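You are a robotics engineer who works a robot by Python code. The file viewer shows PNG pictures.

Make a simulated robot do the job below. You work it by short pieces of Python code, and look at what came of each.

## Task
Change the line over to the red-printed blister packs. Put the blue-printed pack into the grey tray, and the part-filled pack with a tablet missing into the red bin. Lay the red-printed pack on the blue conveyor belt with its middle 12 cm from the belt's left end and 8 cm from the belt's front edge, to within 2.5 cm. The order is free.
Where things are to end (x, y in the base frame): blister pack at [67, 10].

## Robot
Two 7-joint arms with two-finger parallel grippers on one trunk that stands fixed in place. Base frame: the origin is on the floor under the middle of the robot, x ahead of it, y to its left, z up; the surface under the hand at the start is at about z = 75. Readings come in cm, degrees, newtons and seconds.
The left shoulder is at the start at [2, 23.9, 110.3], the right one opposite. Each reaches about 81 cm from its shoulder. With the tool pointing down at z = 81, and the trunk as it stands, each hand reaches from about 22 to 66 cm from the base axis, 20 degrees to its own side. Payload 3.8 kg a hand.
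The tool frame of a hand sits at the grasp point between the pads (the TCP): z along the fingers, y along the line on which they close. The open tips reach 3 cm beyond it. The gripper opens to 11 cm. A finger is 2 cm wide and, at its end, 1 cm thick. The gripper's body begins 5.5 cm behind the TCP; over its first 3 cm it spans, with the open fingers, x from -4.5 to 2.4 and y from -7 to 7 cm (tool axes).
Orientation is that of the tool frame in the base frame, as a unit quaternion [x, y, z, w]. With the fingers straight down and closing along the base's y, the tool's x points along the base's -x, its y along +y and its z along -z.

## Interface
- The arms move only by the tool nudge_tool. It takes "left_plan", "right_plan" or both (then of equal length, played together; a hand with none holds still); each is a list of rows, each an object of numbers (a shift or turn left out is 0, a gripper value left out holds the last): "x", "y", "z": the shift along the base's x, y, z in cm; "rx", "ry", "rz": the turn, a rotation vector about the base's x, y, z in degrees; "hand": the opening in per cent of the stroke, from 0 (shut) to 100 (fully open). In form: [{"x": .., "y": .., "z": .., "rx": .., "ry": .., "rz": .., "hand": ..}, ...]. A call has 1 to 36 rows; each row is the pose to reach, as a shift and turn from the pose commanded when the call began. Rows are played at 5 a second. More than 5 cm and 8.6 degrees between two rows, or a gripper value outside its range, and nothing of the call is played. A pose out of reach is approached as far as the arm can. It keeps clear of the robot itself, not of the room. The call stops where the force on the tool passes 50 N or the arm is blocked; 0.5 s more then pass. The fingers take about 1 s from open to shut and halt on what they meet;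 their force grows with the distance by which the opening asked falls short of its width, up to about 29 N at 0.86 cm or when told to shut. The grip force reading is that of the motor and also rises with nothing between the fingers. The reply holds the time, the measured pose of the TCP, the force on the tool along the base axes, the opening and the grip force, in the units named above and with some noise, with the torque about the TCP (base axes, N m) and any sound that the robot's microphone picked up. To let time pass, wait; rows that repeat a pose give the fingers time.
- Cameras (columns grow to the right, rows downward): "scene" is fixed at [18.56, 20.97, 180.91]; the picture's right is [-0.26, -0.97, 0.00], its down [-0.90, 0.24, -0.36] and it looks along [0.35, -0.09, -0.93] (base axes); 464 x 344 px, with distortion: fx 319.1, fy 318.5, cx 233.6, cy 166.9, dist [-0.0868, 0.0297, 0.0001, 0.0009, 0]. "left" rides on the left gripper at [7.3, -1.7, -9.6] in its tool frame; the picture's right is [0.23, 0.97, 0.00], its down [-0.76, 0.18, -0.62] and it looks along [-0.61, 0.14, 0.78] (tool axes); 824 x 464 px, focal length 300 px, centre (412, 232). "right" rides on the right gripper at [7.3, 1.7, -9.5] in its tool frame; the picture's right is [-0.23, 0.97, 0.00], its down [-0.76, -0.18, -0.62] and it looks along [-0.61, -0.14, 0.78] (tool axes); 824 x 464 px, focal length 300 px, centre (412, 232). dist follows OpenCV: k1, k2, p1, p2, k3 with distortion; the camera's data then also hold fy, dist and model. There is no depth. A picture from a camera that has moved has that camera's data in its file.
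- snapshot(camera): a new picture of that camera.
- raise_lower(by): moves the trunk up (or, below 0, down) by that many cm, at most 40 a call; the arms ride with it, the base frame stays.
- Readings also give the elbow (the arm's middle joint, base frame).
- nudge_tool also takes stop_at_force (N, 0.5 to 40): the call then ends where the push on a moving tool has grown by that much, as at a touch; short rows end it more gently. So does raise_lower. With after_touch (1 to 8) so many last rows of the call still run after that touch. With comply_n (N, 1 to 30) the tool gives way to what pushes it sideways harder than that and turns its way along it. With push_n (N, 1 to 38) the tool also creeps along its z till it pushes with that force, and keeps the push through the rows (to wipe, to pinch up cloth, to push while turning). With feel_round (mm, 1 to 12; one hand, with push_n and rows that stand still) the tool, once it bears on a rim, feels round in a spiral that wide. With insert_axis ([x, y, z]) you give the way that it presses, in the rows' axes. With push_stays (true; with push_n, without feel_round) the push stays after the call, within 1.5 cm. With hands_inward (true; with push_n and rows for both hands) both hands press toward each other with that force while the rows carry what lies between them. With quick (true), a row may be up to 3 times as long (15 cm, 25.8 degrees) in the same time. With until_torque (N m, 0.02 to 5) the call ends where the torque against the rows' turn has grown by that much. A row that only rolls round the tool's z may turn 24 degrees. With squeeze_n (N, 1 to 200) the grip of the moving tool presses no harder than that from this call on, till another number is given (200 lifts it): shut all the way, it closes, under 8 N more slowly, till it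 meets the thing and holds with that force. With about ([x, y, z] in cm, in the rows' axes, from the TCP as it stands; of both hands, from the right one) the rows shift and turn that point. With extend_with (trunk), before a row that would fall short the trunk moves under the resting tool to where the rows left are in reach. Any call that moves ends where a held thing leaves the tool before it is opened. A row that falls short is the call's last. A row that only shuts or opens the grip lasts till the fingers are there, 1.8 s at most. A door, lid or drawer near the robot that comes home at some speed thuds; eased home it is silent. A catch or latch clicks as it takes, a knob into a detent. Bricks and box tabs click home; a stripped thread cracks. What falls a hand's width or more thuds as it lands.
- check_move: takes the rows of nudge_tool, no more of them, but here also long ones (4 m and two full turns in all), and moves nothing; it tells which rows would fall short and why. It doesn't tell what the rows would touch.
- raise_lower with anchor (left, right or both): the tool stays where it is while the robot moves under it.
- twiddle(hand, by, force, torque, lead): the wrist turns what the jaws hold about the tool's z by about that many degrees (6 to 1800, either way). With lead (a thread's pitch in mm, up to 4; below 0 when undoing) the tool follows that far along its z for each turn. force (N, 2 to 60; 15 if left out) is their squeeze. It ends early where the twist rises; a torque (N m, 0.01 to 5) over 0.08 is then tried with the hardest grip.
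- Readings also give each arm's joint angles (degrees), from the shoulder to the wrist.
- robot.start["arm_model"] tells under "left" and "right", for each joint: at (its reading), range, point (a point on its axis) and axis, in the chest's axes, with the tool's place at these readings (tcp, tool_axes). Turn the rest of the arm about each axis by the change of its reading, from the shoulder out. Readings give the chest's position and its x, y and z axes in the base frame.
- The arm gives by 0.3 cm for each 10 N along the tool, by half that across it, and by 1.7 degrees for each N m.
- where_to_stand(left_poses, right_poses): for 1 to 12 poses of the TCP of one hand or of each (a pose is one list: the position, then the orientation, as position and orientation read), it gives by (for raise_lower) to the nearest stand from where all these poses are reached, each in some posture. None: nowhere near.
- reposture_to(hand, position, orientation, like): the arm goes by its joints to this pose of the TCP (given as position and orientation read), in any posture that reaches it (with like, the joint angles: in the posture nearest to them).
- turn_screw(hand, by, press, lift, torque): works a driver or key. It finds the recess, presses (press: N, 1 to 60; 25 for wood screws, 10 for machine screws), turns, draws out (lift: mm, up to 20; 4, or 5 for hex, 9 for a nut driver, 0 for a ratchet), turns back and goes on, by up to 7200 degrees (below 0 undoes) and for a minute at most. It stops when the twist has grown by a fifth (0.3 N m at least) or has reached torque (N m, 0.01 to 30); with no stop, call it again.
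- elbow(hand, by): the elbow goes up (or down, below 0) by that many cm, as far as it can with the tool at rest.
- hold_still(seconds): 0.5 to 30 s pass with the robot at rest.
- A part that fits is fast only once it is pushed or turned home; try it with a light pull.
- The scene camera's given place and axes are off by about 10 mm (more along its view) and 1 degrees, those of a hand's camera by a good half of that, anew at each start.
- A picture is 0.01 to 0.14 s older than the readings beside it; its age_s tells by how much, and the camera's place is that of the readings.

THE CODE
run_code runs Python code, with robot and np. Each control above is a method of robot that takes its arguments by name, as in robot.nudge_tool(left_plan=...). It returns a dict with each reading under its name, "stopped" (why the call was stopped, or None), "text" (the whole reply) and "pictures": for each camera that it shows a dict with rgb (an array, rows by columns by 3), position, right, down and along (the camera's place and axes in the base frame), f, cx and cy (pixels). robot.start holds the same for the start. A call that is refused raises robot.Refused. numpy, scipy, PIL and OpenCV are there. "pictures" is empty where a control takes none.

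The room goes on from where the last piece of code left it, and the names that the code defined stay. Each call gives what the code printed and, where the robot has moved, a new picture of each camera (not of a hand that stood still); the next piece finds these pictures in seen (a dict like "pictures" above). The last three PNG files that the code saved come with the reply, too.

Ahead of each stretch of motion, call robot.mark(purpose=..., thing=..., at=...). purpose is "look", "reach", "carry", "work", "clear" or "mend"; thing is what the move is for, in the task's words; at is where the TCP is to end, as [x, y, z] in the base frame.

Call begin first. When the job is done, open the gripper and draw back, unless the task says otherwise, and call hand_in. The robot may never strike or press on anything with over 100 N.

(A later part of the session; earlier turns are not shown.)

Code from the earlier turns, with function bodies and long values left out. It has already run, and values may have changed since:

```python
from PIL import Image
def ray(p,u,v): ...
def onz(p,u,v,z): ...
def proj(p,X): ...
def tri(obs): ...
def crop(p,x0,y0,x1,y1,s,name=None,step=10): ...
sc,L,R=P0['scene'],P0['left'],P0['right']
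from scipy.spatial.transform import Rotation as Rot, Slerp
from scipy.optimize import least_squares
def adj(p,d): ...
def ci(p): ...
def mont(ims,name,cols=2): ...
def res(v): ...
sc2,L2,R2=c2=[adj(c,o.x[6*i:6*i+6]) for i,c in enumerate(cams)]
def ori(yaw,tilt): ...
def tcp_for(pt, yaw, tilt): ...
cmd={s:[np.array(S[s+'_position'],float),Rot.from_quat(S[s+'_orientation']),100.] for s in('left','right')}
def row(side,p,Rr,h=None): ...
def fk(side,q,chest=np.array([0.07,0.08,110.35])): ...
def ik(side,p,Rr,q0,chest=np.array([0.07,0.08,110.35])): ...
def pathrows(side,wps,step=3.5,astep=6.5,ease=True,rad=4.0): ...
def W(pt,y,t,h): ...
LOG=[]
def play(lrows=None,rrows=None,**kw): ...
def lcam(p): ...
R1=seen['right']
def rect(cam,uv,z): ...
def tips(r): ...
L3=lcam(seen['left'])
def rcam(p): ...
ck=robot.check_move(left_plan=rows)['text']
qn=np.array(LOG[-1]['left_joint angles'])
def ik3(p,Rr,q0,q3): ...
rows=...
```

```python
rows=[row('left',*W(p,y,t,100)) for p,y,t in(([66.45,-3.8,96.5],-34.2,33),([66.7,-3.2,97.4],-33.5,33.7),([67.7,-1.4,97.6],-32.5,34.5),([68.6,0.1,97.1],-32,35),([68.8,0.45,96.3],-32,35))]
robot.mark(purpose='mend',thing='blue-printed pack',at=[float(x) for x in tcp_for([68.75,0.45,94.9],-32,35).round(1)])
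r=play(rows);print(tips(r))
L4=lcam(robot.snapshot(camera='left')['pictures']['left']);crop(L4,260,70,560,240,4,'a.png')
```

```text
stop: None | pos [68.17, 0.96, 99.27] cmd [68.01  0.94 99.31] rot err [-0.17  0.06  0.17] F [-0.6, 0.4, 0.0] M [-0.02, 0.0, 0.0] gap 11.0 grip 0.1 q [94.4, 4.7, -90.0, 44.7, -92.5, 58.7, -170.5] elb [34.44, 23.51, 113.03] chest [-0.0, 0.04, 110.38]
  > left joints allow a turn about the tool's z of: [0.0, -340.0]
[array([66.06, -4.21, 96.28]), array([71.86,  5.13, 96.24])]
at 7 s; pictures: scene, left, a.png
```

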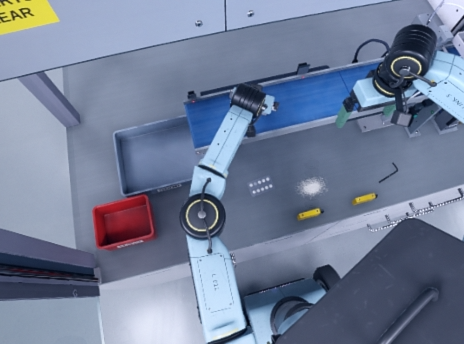

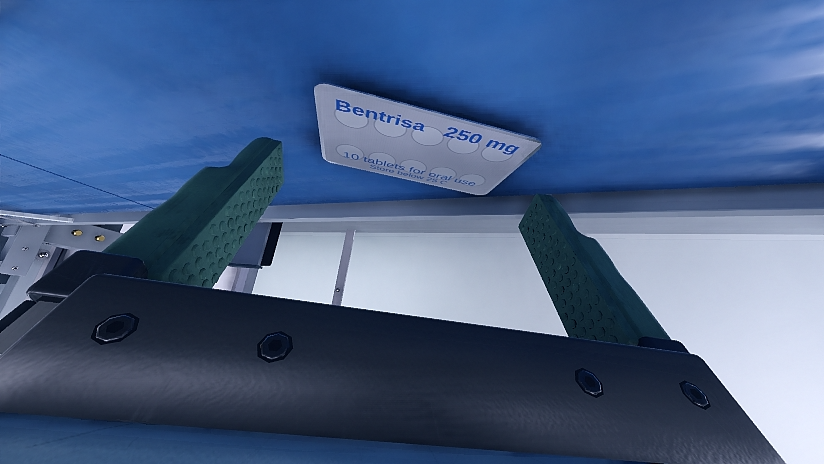

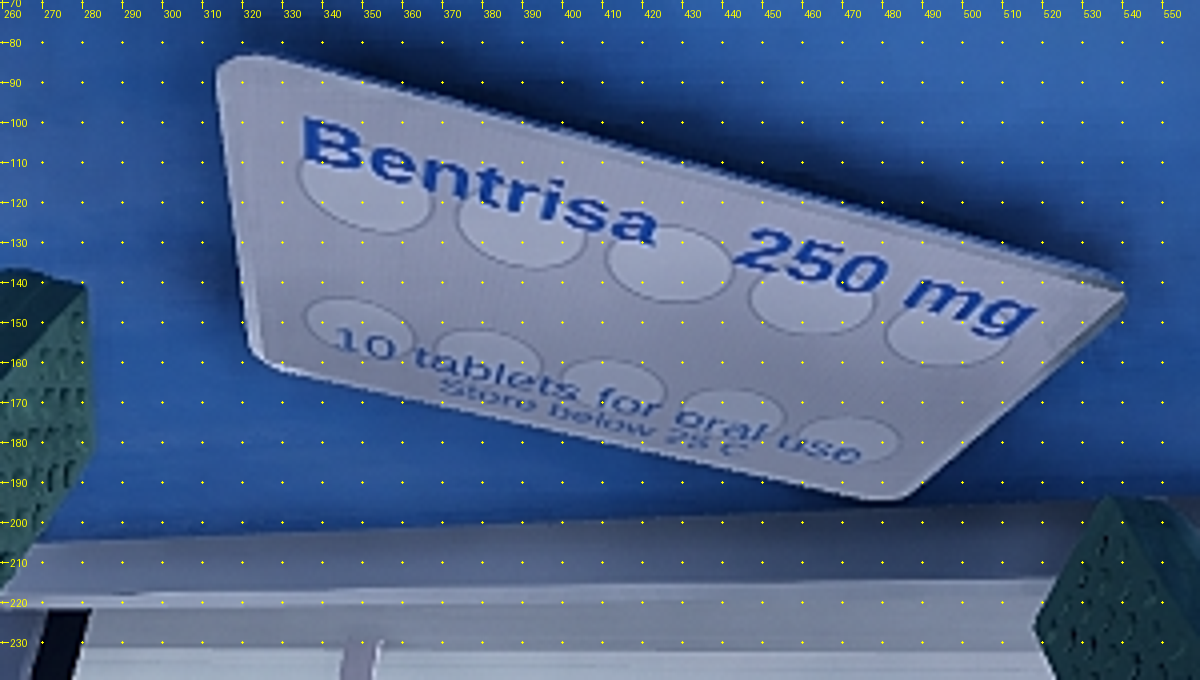

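```python
rect(L4,[(312.3,79),(544,141),(483,195.8),(322,160.5)],95.3)
robot.mark(purpose='reach',thing='blue-printed pack',at=[float(x) for x in tcp_for([68.7,0.5,94.8],-32,35).round(1)])
rows=[row('left',*W([68.7,0.5,z],-32,35,95)) for z in(95.8,95.4,95.1,94.9,94.75,94.65)]
r=play(rows,stop_at_force=2.5);print(tips(r))
```

```text
z 95.3 c [68.92  0.36 95.3 ] len 8.35 8.51 wid 5.43 5.37 yaw -34.4
stop: stopped in row 6 (left hand): the force on the tool changed by as much as was asked; the commanded pose now lies on the row's line, as far along as the tool got | pos [68.21, 0.78, 97.77] cmd [68.21  0.78 97.77] rot err [0. 0. 0.] F [0.2, -0.4, 0.4] M [0.03, -0.04, 0.0] gap 10.39 grip 0.0 q [93.2, 4.8, -90.5, 45.2, -93.3, 57.4, -169.9] elb [34.27, 23.44, 112.31] chest [-0.01, 0.04, 110.38]
  > left joints allow a turn about the tool's z of: [0.0, -340.0]
  > stopped in row 6 (left hand): the force on the tool changed by as much as was asked; the commanded pose now lies on the row's line, as far along as the tool got
[array([66.26, -4.13, 94.77]), array([71.75,  4.69, 94.76])]
at 9 s; pictures: scene, left
```

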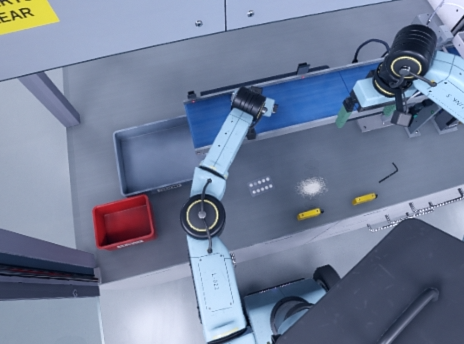

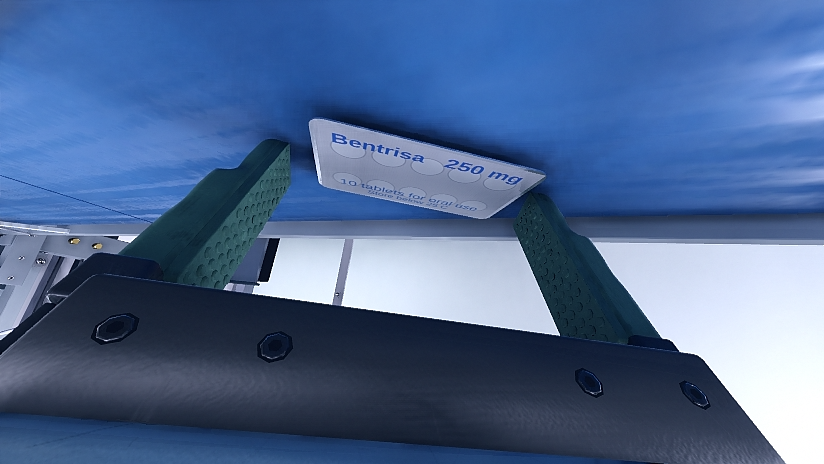

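```python
r=play([dict(hand=0)],squeeze_n=7);print(tips(r))
```

```text
stop: None | pos [68.2, 0.8, 97.82] cmd [68.21  0.78 97.77] rot err [-0.03 -0.11  0.01] F [-0.7, -0.1, 0.2] M [-0.03, -0.01, -0.05] gap 8.57 grip 7.3 q [93.2, 5.1, -90.6, 45.7, -93.4, 57.4, -169.7] elb [34.53, 23.68, 112.04] chest [-0.01, 0.04, 110.38]
  > left joints allow a turn about the tool's z of: [0.0, -340.0]
[array([66.73, -3.34, 94.81]), array([71.26,  3.94, 94.81])]
at 11 s; pictures: scene, left
```

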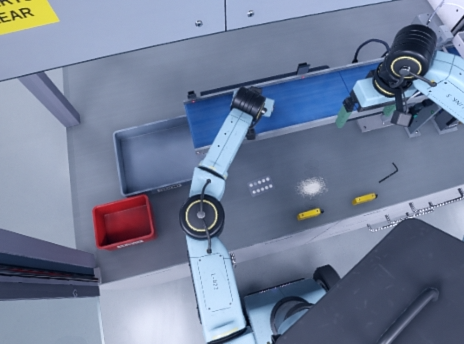

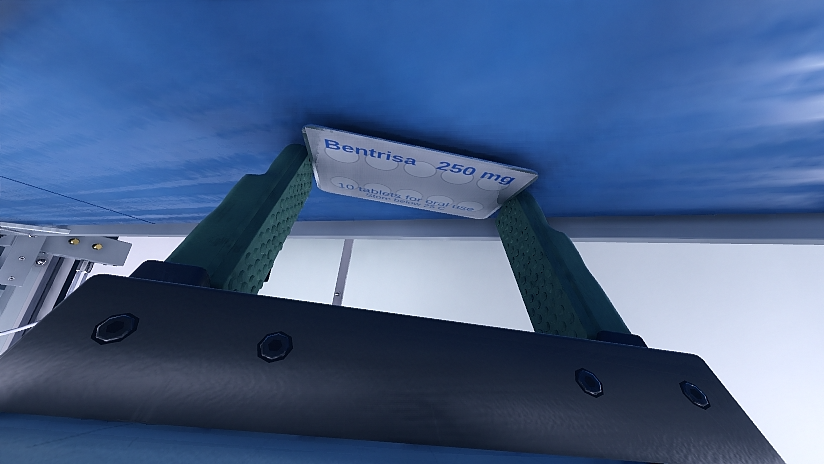

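```python
cc,_=tri([(rcam(R1),661,152),(sc2,268,128)]);r0=LOG[0]
print('camera body in tool',Rot.from_quat(r0['left_orientation']).inv().apply(cc-r0['left_position']).round(1),_)
wps=[W([68.3,0.8,99.5],-30,35,0),W([68,20,100],-8,32,0),W([68,35.5,98],4,30,0),W([68.5,35.5,76.4],4,27,0)]
rows=pathrows('left',wps,step=3.3)
ck=robot.check_move(left_plan=rows)['text'];print(len(rows),ck)
if 'every row' in ck:
    robot.mark(purpose='carry',thing='blue-printed pack',at=[float(x) for x in wps[-1][0].round(1)])
    r=play(rows);print(tips(r))
```

```text
camera body in tool [  7.9  -2.1 -11.6] [0.12, 0.12]
21 every row is in reach
stop: None | pos [67.74, 35.68, 79.29] cmd [67.99 35.47 79.51] rot err [ 0.1  -0.07  0.03] F [0.0, -0.6, 1.1] M [0.03, -0.01, -0.01] gap 8.57 grip 7.5 q [77.8, 31.1, -94.9, 42.5, -98.4, 48.9, -159.7] elb [30.49, 37.87, 104.12] chest [-0.0, 0.05, 110.38]
  > left joints allow a turn about the tool's z of: [10.0, -330.0]
[array([68.55, 31.45, 76.18]), array([67.95, 40.  , 76.19])]
at 15 s; pictures: scene, left
```

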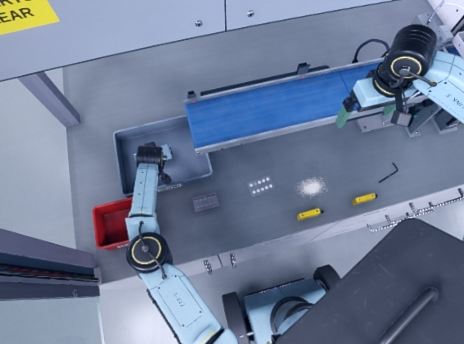

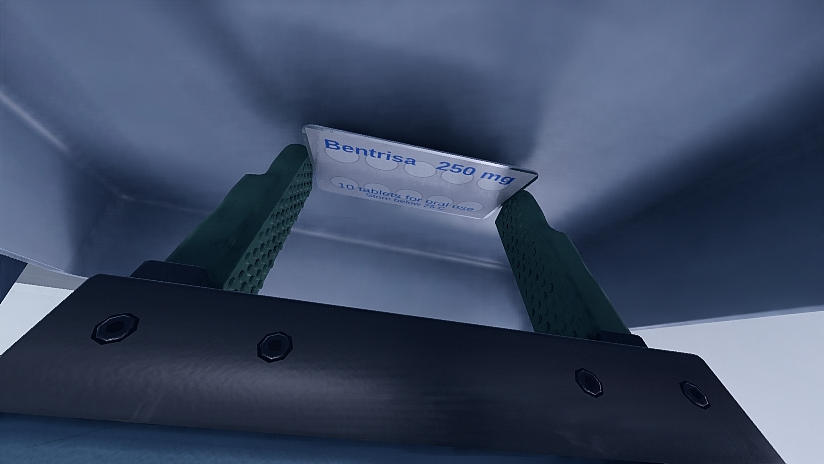

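```python
robot.mark(purpose='clear',thing='blue-printed pack',at=[float(x) for x in cmd['left'][0].round(1)])
r=play([dict(hand=96)])
```

```text
stop: None | pos [67.75, 35.68, 79.3] cmd [67.99 35.47 79.51] rot err [ 0.1  -0.07  0.03] F [-0.4, -0.2, 0.1] M [0.03, 0.0, 0.01] gap 10.54 grip 0.0 q [77.8, 31.0, -94.9, 42.5, -98.4, 48.9, -159.7] elb [30.49, 37.87, 104.12] chest [-0.01, 0.04, 110.38]
  > left joints allow a turn about the tool's z of: [10.0, -330.0]
at 16 s; pictures: scene, left
```

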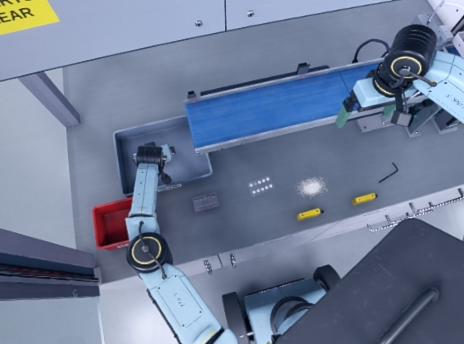

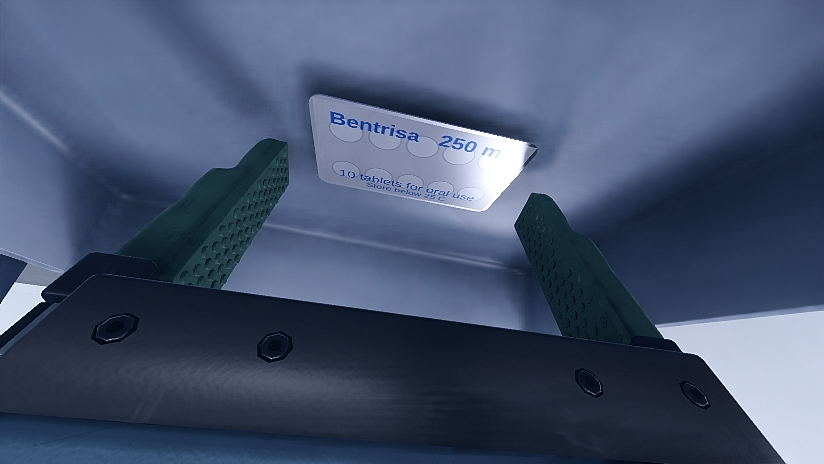

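```python
wps=[W([66.5,35,86.5],4,23,96),W([49,33,87],5,5,96),W([48.5,6,82],5.8,0,96),W([49.1,3,77.3],5.8,0,96)]
rows=pathrows('left',wps,step=3.8)
ck=robot.check_move(left_plan=rows)['text'];print(len(rows),ck)
if 'every row' in ck:
    robot.mark(purpose='reach',thing='part-filled pack',at=[49.1,3.0,78.1])
    r=play(rows);print(tips(r))
    L5=lcam(robot.snapshot(camera='left')['pictures']['left']);crop(L5,260,60,560,250,4,'a.png')
```

```text
18 every row is in reach
stop: None | pos [48.83, 3.07, 80.27] cmd [49.1  3.  80.3] rot err [ 0.23 -0.1  -0.3 ] F [-0.1, 0.1, 0.2] M [-0.06, 0.01, 0.02] gap 10.54 grip 0.1 q [83.1, 12.3, -100.4, 75.9, -93.9, 77.1, -109.8] elb [33.72, 28.09, 106.26] chest [0.13, 0.04, 110.6]
  > left joints allow a turn about the tool's z of: [60.0, -280.0]
[array([48.39, -2.26, 77.25]), array([47.37,  8.24, 77.29])]
at 20 s; pictures: scene, left, a.png
```

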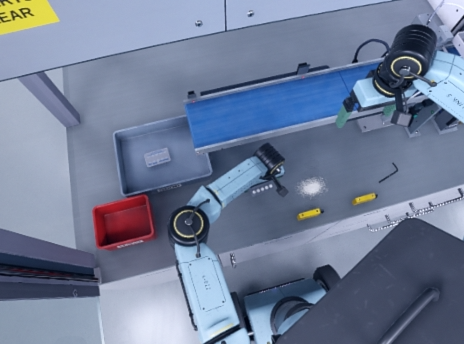

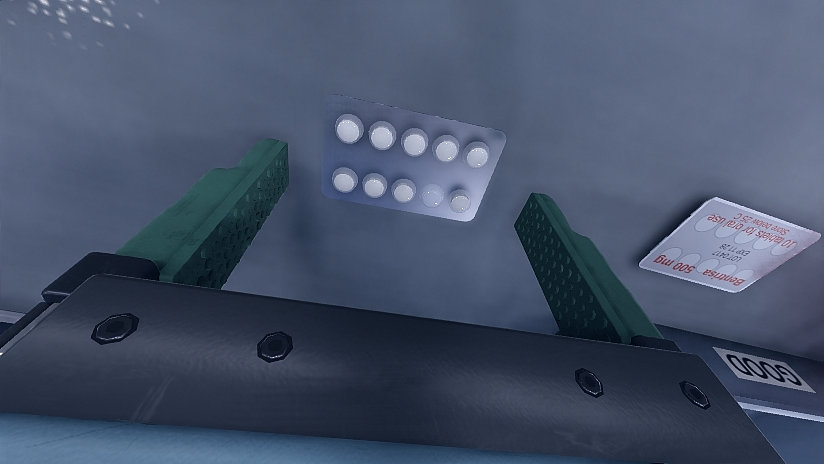

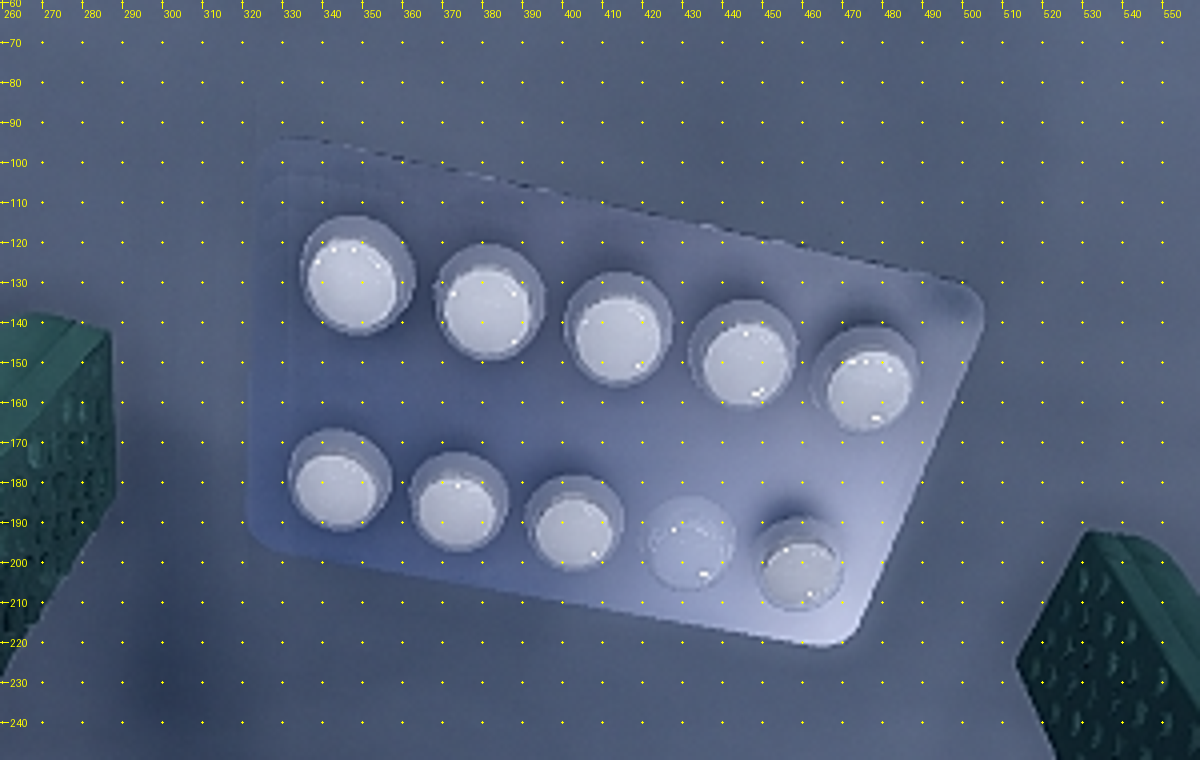

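```python
for z in(74.9,75.15): rect(L5,[(323,91),(509,132),(471.5,223),(320.5,196)],z)
rect(L5,[(712.5,195),(824,234.5),(738,293.5),(637,266)],75.7)
rows=[row('left',*W([49.15,3.0,z],5.8,0,93)) for z in(76.6,76,75.6,75.3,75.15,75.0,74.9)]
r=play(rows,stop_at_force=2.5);print(tips(r))
```

```text
z 74.9 c [48.92  2.9  74.9 ] len 8.52 8.54 wid 5.37 5.41 yaw 5.7
z 75.15 c [48.8   2.86 75.15] len 8.36 8.39 wid 5.28 5.31 yaw 5.7
z 75.7 c [47.97 22.17 75.7 ] len 8.29 8.35 wid 5.27 5.25 yaw -0.2
stop: stopped in row 7 (left hand): the force on the tool changed by as much as was asked; the commanded pose now lies on the row's line, as far along as the tool got | pos [48.98, 3.04, 78.02] cmd [48.98  3.04 78.02] rot err [0. 0. 0.] F [-0.5, -0.3, 0.2] M [-0.05, 0.01, 0.04] gap 10.23 grip 0.0 q [81.0, 11.5, -101.3, 73.7, -95.1, 75.2, -110.7] elb [33.71, 27.54, 104.76] chest [0.13, 0.05, 110.6]
  > left joints allow a turn about the tool's z of: [60.0, -280.0]
  > stopped in row 7 (left hand): the force on the tool changed by as much as was asked; the commanded pose now lies on the row's line, as far along as the tool got
[array([48.52, -2.14, 75.01]), array([47.54,  8.05, 75.03])]
at 22 s; pictures: scene, left
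```

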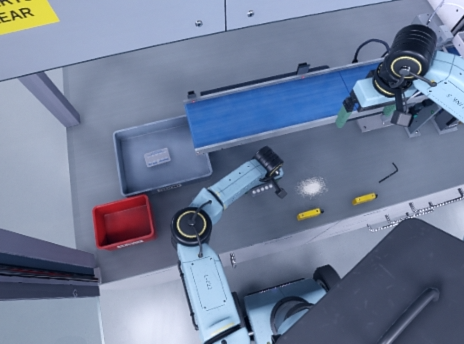

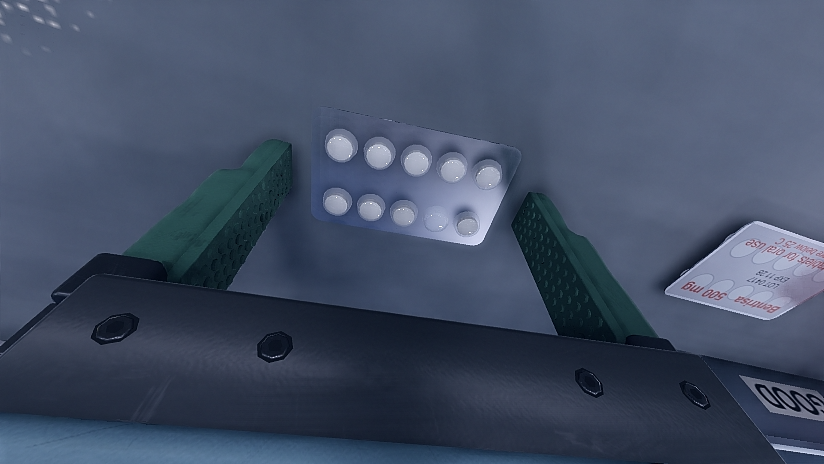

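```python
r=play([dict(hand=0)],squeeze_n=7);print(tips(r))
```

```text
stop: stopped in row 1 (left hand): the held thing left the tool; the commanded pose is now the measured one | pos [49.07, 3.23, 77.96] cmd [49.07  3.23 77.96] rot err [0. 0. 0.] F [-0.2, -0.4, 0.3] M [-0.02, 0.01, -0.01] gap 7.35 grip 0.7 q [81.0, 11.7, -101.2, 73.9, -95.1, 75.1, -110.7] elb [33.59, 27.63, 104.67] chest [0.13, 0.05, 110.6]
  > left joints allow a turn about the tool's z of: [60.0, -280.0]
  > stopped in row 1 (left hand): the held thing left the tool; the commanded pose is now the measured one
[array([48.47, -0.51, 74.95]), array([47.77,  6.8 , 74.96])]
at 25 s; pictures: scene, left
```

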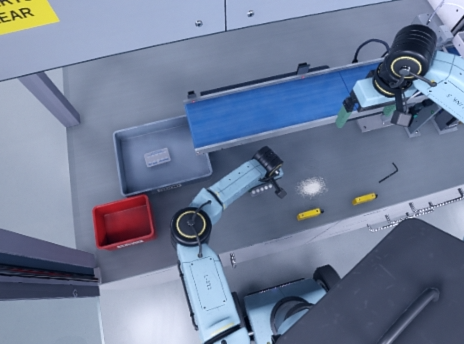

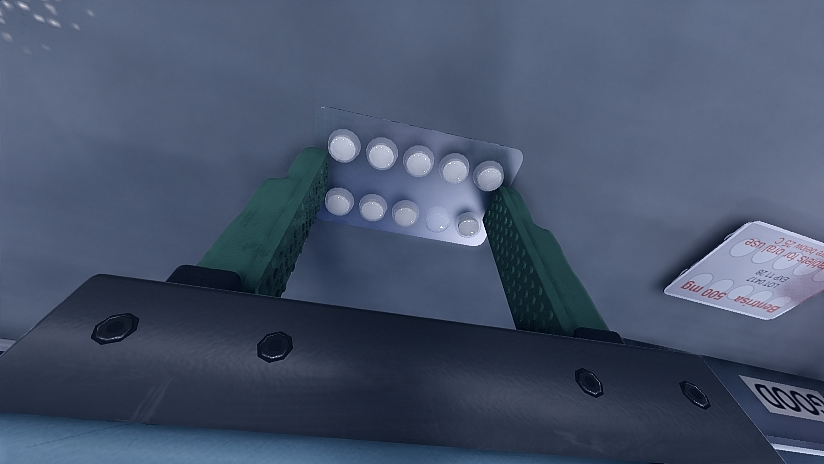

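```python
L6=lcam(robot.snapshot(camera='left')['pictures']['left']);crop(L6,280,90,560,270,5,'a.png')
a=robot.snapshot(camera='right')['pictures']['right'];crop(a,470,0,640,110,6,'b.png')
print([onz(L5,u,v,75.1).round(2) for u,v in[(334.5,125),(363,131),(463,151),(489,155),(349,113),(345,141),(346,167),(343,190)]])
```

```text
[array([47.9 , -0.91, 75.1 ]), array([47.77,  0.37, 75.1 ]), array([47.25,  5.12, 75.1 ]), array([47.05,  6.4 , 75.1 ]), array([47.17, -0.38, 75.1 ]), array([48.49, -0.33, 75.1 ]), array([ 4.98e+01, -5.00e-02,  7.51e+01]), array([5.115e+01, 3.000e-02, 7.510e+01])]
at 25 s; pictures: a.png, b.png
```

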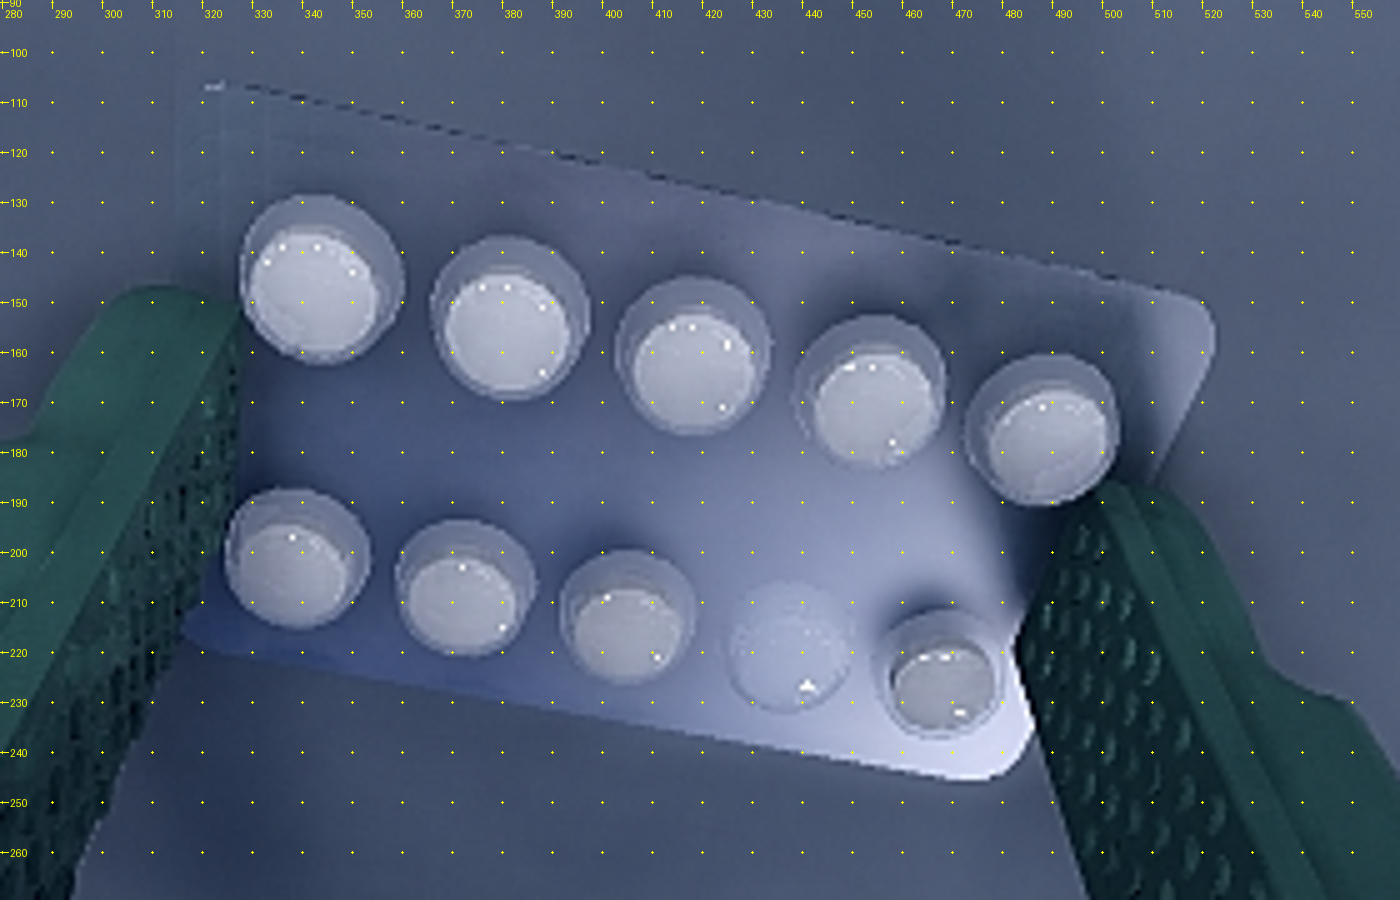

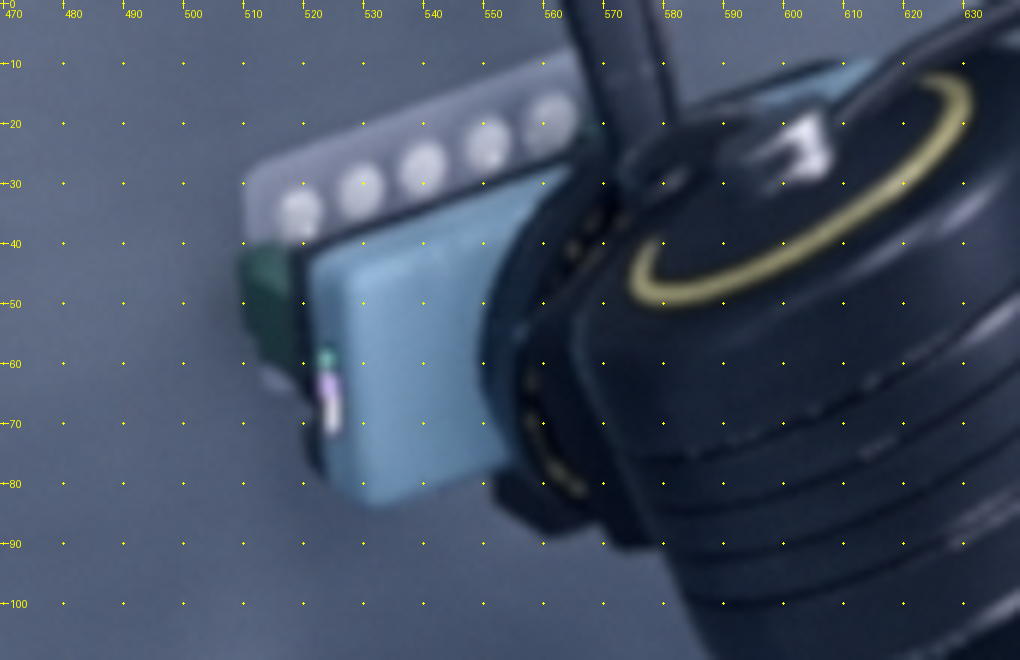

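```python
r=play([dict(hand=0)],squeeze_n=7);print(tips(r))
```

```text
stop: None | pos [49.06, 3.22, 77.96] cmd [49.07  3.23 77.96] rot err [-0.  0.  0.] F [0.4, -0.8, 0.6] M [0.01, 0.02, 0.0] gap 7.2 grip 4.1 q [81.0, 11.7, -101.2, 73.9, -95.1, 75.1, -110.7] elb [33.59, 27.63, 104.67] chest [0.13, 0.05, 110.6]
  > left joints allow a turn about the tool's z of: [60.0, -280.0]
[array([48.46, -0.45, 74.95]), array([47.76,  6.72, 74.96])]
at 25 s; pictures: scene
```

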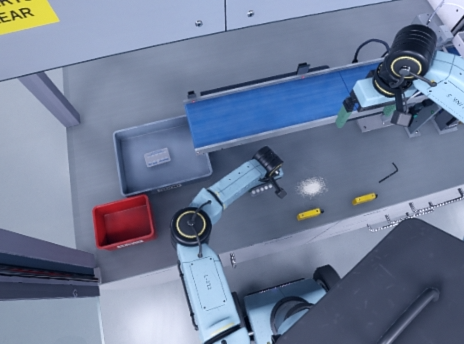

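```python
robot.mark(purpose='carry',thing='part-filled pack',at=[46.8,49.0,79.8])
r=play([dict(z=z) for z in(.15,.6,1.6,3.0)])
```

```text
stop: None | pos [48.97, 3.21, 81.04] cmd [49.07  3.23 80.96] rot err [-0.  0.  0.] F [1.2, -0.5, -0.2] M [0.01, 0.02, -0.01] gap 7.2 grip 4.7 q [83.8, 12.9, -99.8, 76.7, -93.5, 77.8, -109.7] elb [33.74, 27.97, 106.57] chest [0.13, 0.05, 110.6]
  > left joints allow a turn about the tool's z of: [60.0, -280.0]
at 26 s; pictures: scene, left
```

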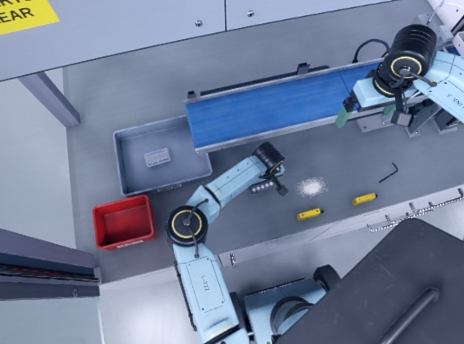

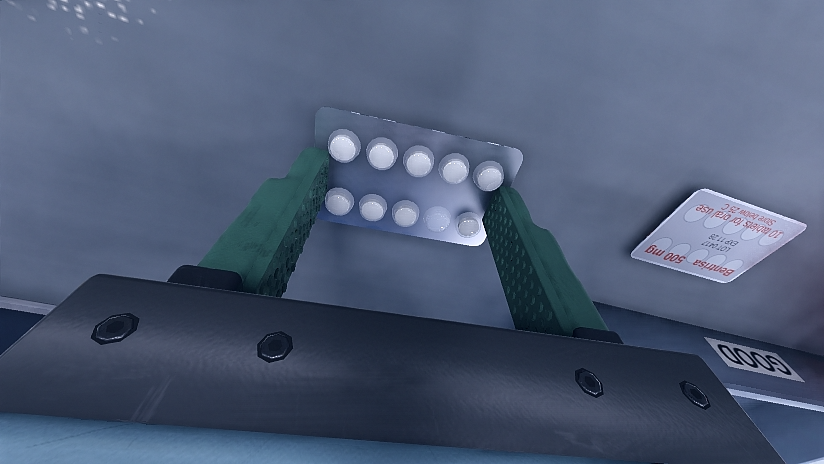

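```python
wps=[W([48.3,10,84],5.5,0,0),W([47,34,88],5,0,0),W([46.9,49,87.5],5,0,0),W([46.9,49,76.4],5,0,0)]
rows=pathrows('left',wps,step=3.3,rad=3.5)
ck=robot.check_move(left_plan=rows)['text'];print(len(rows),ck)
if 'every row' in ck:
    robot.mark(purpose='carry',thing='part-filled pack',at=[46.9,49.0,79.4])
    r=play(rows);print(tips(r))
```

```text
21 every row is in reach
stop: None | pos [46.67, 48.73, 79.44] cmd [46.9 49.  79.4] rot err [-0.22 -0.24 -0.07] F [0.0, -0.2, 0.3] M [0.0, 0.02, 0.01] gap 7.2 grip 4.6 q [82.0, 64.3, -100.5, 75.7, -88.9, 71.8, -163.4] elb [18.23, 51.75, 107.63] chest [0.13, 0.05, 110.61]
  > left joints allow a turn about the tool's z of: [0.0, -330.0]
[array([46.04, 45.05, 76.45]), array([45.42, 52.22, 76.42])]
at 31 s; pictures: scene, left
```

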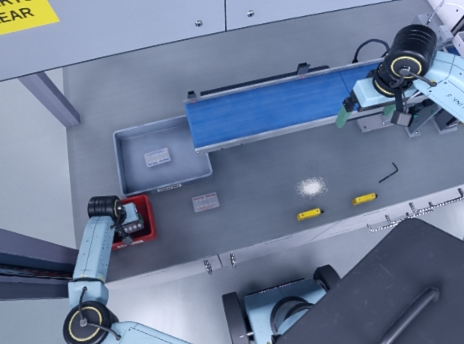

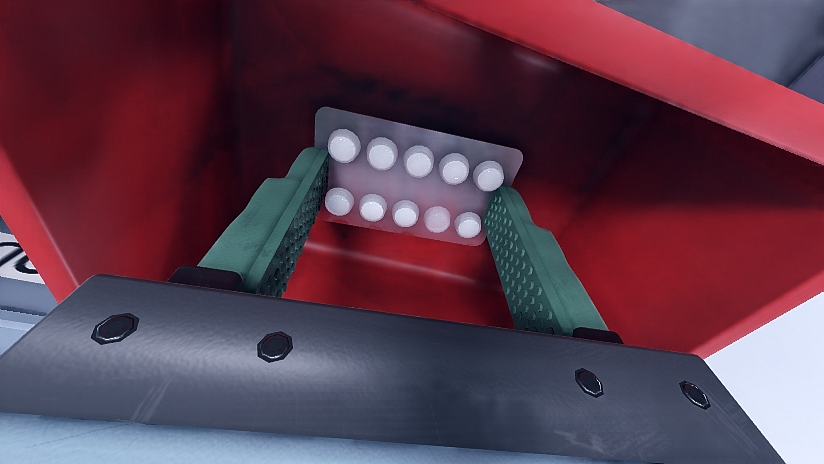

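```python
robot.mark(purpose='clear',thing='part-filled pack',at=[46.9,49.0,79.4])
r=play([dict(z=-.4,hand=0),dict(z=-.5,hand=80)])
p=robot.snapshot(camera='left')['pictures']['left'];Image.fromarray(p['rgb']).save('b.png')
if r['left_finger_gap']>8 and not r['stopped']:
    wps=[W([46.9,49,87.5],5,0,82),W([47.3,30,87.5],2,15,96),W([47.8,22.6,83],0,22,96),W([47.7,22.5,77.3],0,22,96)]
    rows=pathrows('left',wps,step=3.6,rad=3.5)
    ck=robot.check_move(left_plan=rows)['text'];print(len(rows),ck)
    if 'every row' in ck:
        robot.mark(purpose='reach',thing='red-printed pack',at=[float(x) for x in tcp_for([47.7,22.5,75.05],0,22).round(1)])
        r=play(rows);print(tips(r))
        L7=lcam(robot.snapshot(camera='left')['pictures']['left']);crop(L7,260,50,560,240,4,'a.png')
```

```text
stop: None | pos [46.88, 48.86, 79.0] cmd [46.9 49.  78.9] rot err [-0.22 -0.24 -0.07] F [-0.4, 0.0, 0.6] M [0.0, -0.02, 0.02] gap 8.8 grip 0.0 q [81.3, 63.9, -100.5, 75.1, -88.8, 71.2, -163.7] elb [18.43, 51.47, 107.28] chest [0.13, 0.05, 110.61]
  > left joints allow a turn about the tool's z of: [0.0, -330.0]
15 every row is in reach
stop: None | pos [47.57, 22.45, 80.6] cmd [47.47 22.5  80.44] rot err [-0.11  0.1  -0.02] F [0.5, -0.2, 0.1] M [0.02, 0.0, 0.0] gap 10.59 grip 0.1 q [81.7, 49.5, -102.1, 110.2, -123.1, 65.8, -109.7] elb [24.84, 46.6, 106.48] chest [0.14, 0.05, 110.64]
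  > left joints allow a turn about the tool's z of: [80.0, -330.0]
[array([47.8 , 17.15, 77.47]), array([47.8 , 27.74, 77.45])]
at 35 s; pictures: scene, left, b.png, a.png
```

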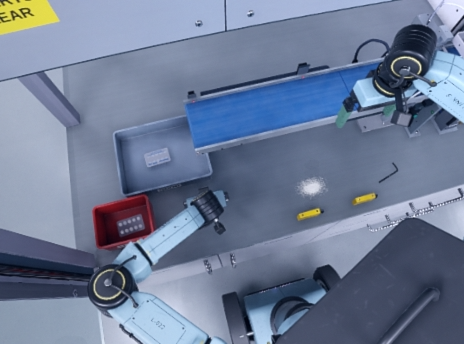

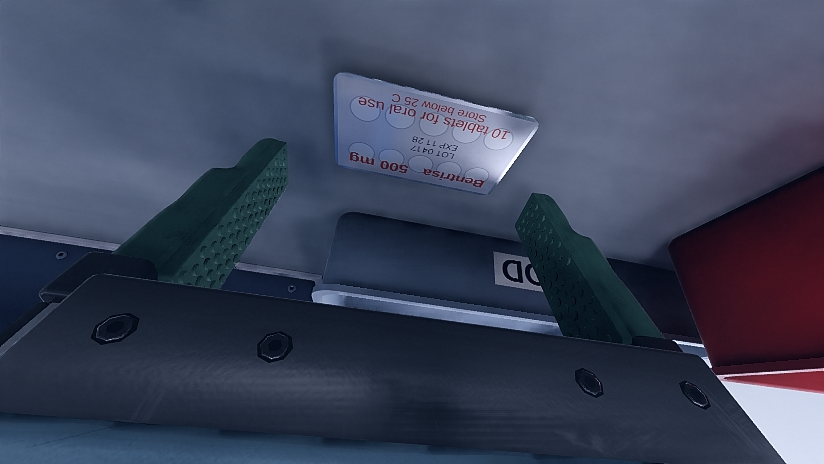

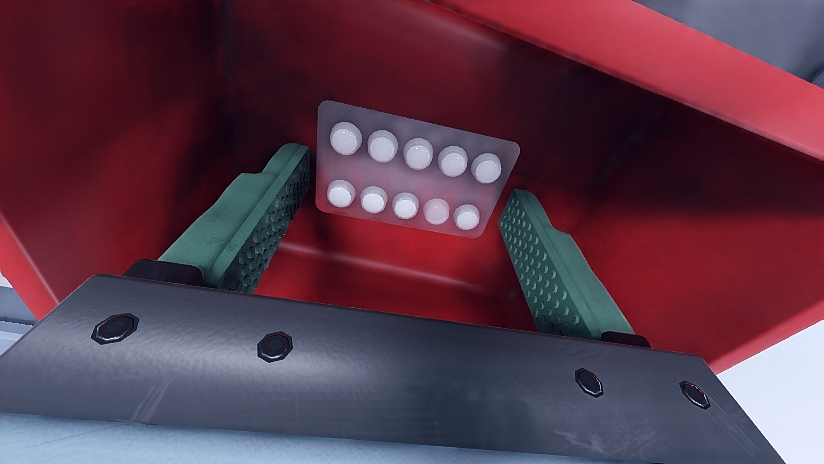

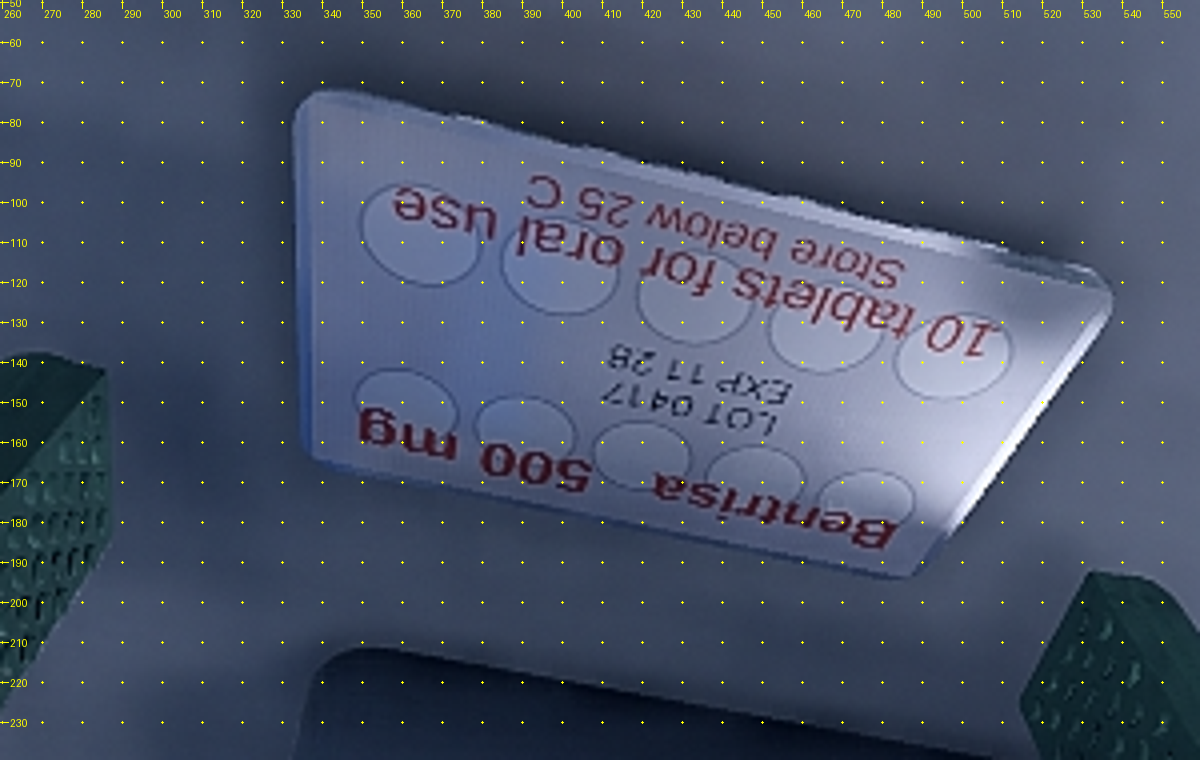

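```python
uv=[(332.3,69.5),(541.5,119),(487.5,195),(334,165)]
for z in(75.4,75.6,75.8): rect(L7,uv,z)
c=np.mean([onz(L7,*w,75.55) for w in uv],0)
rows=[row('left',*W([c[0]-.5,c[1],z],0,22,93)) for z in(76.6,76,75.6,75.3,75.15,75.0,74.9)]
r=play(rows,stop_at_force=2.5);print(tips(r))
```

```text
z 75.4 c [48.27 22.63 75.4 ] len 8.54 8.61 wid 5.42 5.41 yaw 0.4
z 75.6 c [48.08 22.6  75.6 ] len 8.38 8.45 wid 5.32 5.3 yaw 0.4
z 75.8 c [47.89 22.57 75.8 ] len 8.22 8.29 wid 5.22 5.2 yaw 0.4
stop: None | pos [47.33, 22.44, 78.25] cmd [47.39 22.61 78.04] rot err [-0.11  0.1  -0.02] F [0.3, -0.3, 0.3] M [-0.02, -0.04, 0.01] gap 10.34 grip 0.0 q [79.0, 48.9, -102.9, 108.7, -125.9, 63.7, -108.8] elb [24.74, 46.08, 105.5] chest [0.13, 0.05, 110.64]
  > left joints allow a turn about the tool's z of: [80.0, -330.0]
[array([47.56, 17.26, 75.12]), array([47.56, 27.6 , 75.1 ])]
at 37 s; pictures: scene, left
```

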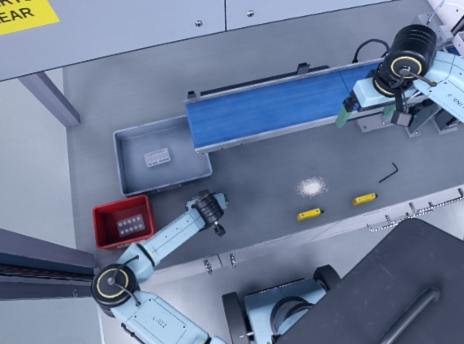

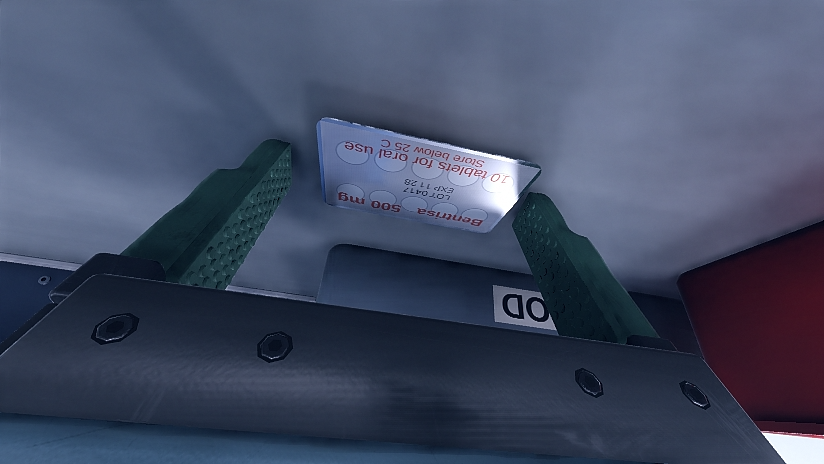

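```python
r=play([dict(hand=0)],squeeze_n=7);print(tips(r))
# belt edges from the start views, at the felt belt height
zb=94.65
print('left end',[onz(sc2,u,v,zb).round(1) for u,v in[(184.5,104),(189,126),(193.5,147)]],[onz(R2,u,v,zb).round(1) for u,v in[(658,123),(645,168),(634,210)]],onz(L2,280,280,zb).round(1))
print('front edge',[onz(sc2,u,v,zb).round(1) for u,v in[(200,146.5),(240,137),(280,127.5)]],[onz(R2,u,v,zb).round(1) for u,v in[(650,124),(560,142.5),(450,165)]],onz(L2,100,163,zb).round(1))
```

```text
stop: None | pos [47.34, 22.43, 78.26] cmd [47.39 22.61 78.04] rot err [-0.11  0.1  -0.02] F [-0.2, -0.4, 0.3] M [-0.01, -0.01, -0.02] gap 8.54 grip 8.2 q [79.0, 48.9, -102.9, 108.7, -126.0, 63.7, -108.8] elb [24.74, 46.08, 105.5] chest [0.13, 0.05, 110.64]
  > left joints allow a turn about the tool's z of: [80.0, -330.0]
[array([47.57, 18.15, 75.13]), array([47.57, 26.69, 75.11])]
left end [array([75.1, 21.6, 94.6]), array([67. , 21.8, 94.6]), array([59.8, 22. , 94.6])] [array([59.5, 21.6, 94.6]), array([65.6, 21.6, 94.6]), array([72.4, 21.8, 94.6])] [73.9 21.9 94.6]
front edge [array([59.5, 20.1, 94.6]), array([59.5,  7.9, 94.6]), array([59.5, -4.6, 94.6])] [array([59.4, 20.8, 94.6]), array([59.5, 10.5, 94.6]), array([59.6, -3.3, 94.6])] [59.7  4.6 94.6]
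at 38 s; pictures: scene, left
```

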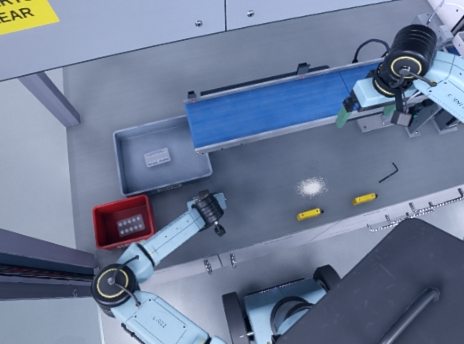

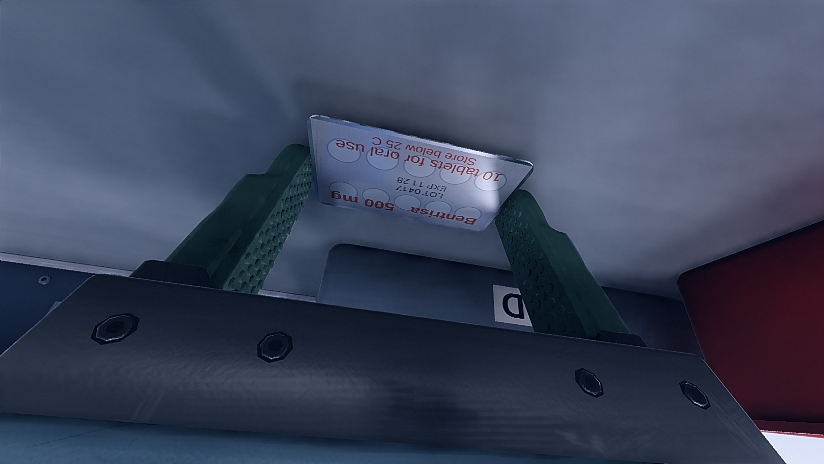

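```python
wps=[W([47.6,22.2,79],0,22,0),W([50,17,99.8],0,22,0),W([65.5,10.3,99.6],0,22,0),W([66.65,9.9,95.4],0,22,0)]
rows=pathrows('left',wps,step=3.3,rad=3.5)
ck=robot.check_move(left_plan=rows)['text'];print(len(rows),ck)
if 'every row' in ck:
    robot.mark(purpose='carry',thing='red-printed pack',at=[float(x) for x in tcp_for([66.65,9.9,94.85],0,22).round(1)])
    r=play(rows);print(tips(r))
```

```text
17 every row is in reach
stop: None | pos [66.46, 9.88, 98.66] cmd [66.42  9.9  98.54] rot err [-0.02  0.1   0.11] F [-0.2, 0.6, 0.3] M [-0.03, -0.01, -0.03] gap 8.54 grip 8.5 q [96.2, 8.6, -91.2, 46.4, -98.9, 76.7, -141.0] elb [34.07, 25.77, 113.85] chest [0.13, 0.05, 110.57]
  > left joints allow a turn about the tool's z of: [30.0, -310.0]
[array([66.7 ,  5.61, 95.52]), array([66.68, 14.15, 95.52])]
at 42 s; pictures: scene, left
```

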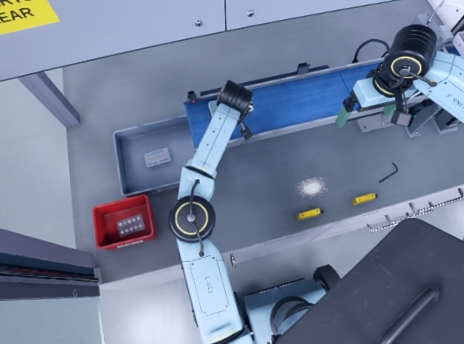

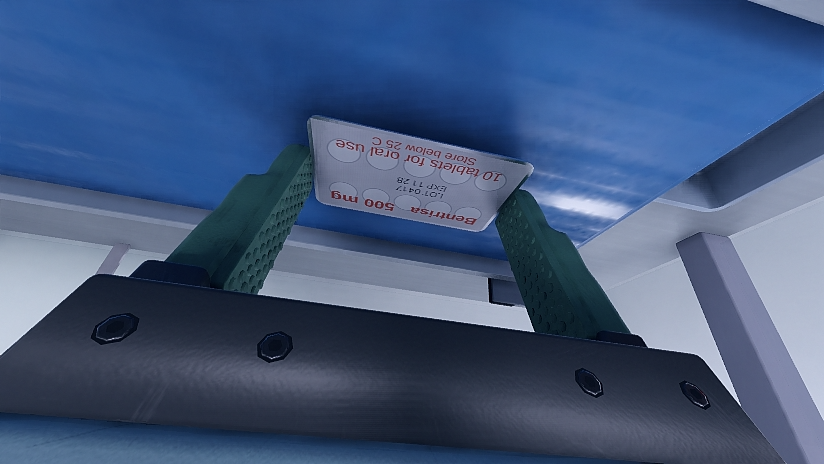

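```python
r=play([dict(z=z) for z in(-.3,-.5,-.65)],stop_at_force=2.5);print(tips(r))
robot.mark(purpose='clear',thing='red-printed pack',at=[50.0,26.0,111.0])
r=play([dict(hand=96)])
```

```text
stop: None | pos [66.48, 9.73, 97.96] cmd [66.42  9.9  97.89] rot err [-0.11 -0.15 -0.02] F [0.4, 0.7, 0.9] M [0.03, 0.02, 0.03] gap 8.54 grip 7.4 q [95.7, 8.7, -91.4, 46.8, -99.2, 76.1, -140.4] elb [34.25, 25.62, 113.71] chest [0.12, 0.05, 110.57]
  > left joints allow a turn about the tool's z of: [30.0, -310.0]
[array([66.72,  5.45, 94.83]), array([66.72, 13.99, 94.81])]
stop: None | pos [66.47, 9.73, 97.94] cmd [66.42  9.9  97.89] rot err [-0.11 -0.15 -0.02] F [0.3, -0.1, 0.0] M [0.0, -0.03, -0.03] gap 10.57 grip 0.0 q [95.7, 8.7, -91.4, 46.9, -99.2, 76.1, -140.4] elb [34.25, 25.62, 113.71] chest [0.13, 0.05, 110.57]
  > left joints allow a turn about the tool's z of: [30.0, -310.0]
at 44 s; pictures: scene, left
```

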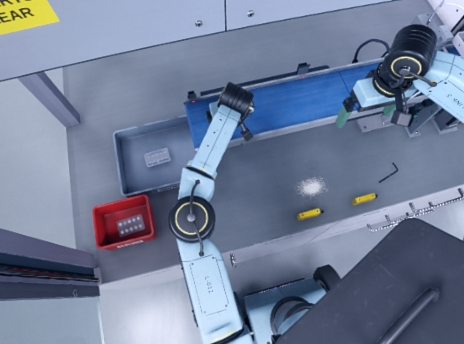

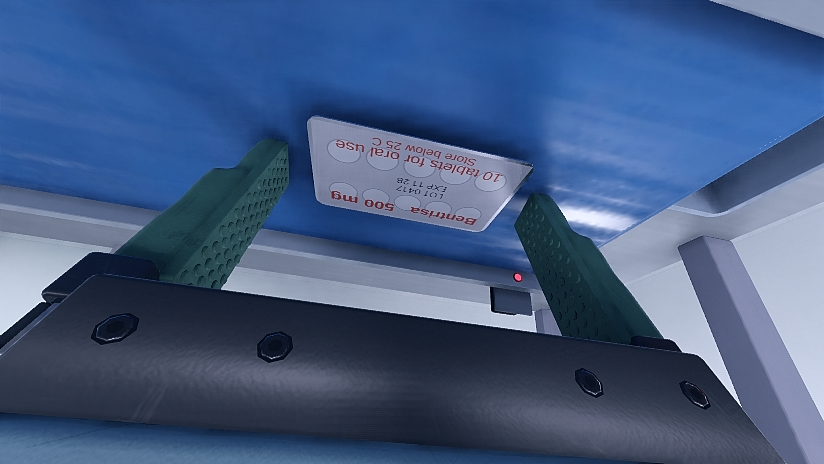

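```python
wps=[W([65,9.9,101],0,22,96),(np.array([50,22,110.]),ori(0,12),100)]
rows=pathrows('left',wps,step=3.6,rad=3)
robot.mark(purpose='clear',thing='red-printed pack',at=[50.0,22.0,110.0])
r=play(rows)
s=robot.snapshot(camera='scene')['pictures']['scene'];a=robot.snapshot(camera='right')['pictures']['right'];L9=lcam(robot.snapshot(camera='left')['pictures']['left'])
mont([crop(sc,80,80,420,260,4,None,20),crop(s,80,80,420,260,4,None,20)],'a.png',1)
u,v=proj(L9,[67.2,9.8,95.3]).astype(int);crop(L9,u-90,v-60,u+90,v+60,6,'b.png')
```

```text
stop: None | pos [50.04, 21.87, 110.3] cmd [ 50.  22. 110.] rot err [-0.13  0.07  0.1 ] F [0.8, 0.8, 0.1] M [0.0, 0.01, -0.04] gap 10.85 grip 0.1 q [108.8, 40.9, -84.4, 91.1, -84.6, 99.8, -129.1] elb [26.61, 42.63, 119.27] chest [0.13, 0.05, 110.57]
  > left joints allow a turn about the tool's z of: [40.0, -300.0]
at 46 s; pictures: scene, left, a.png, b.png
```

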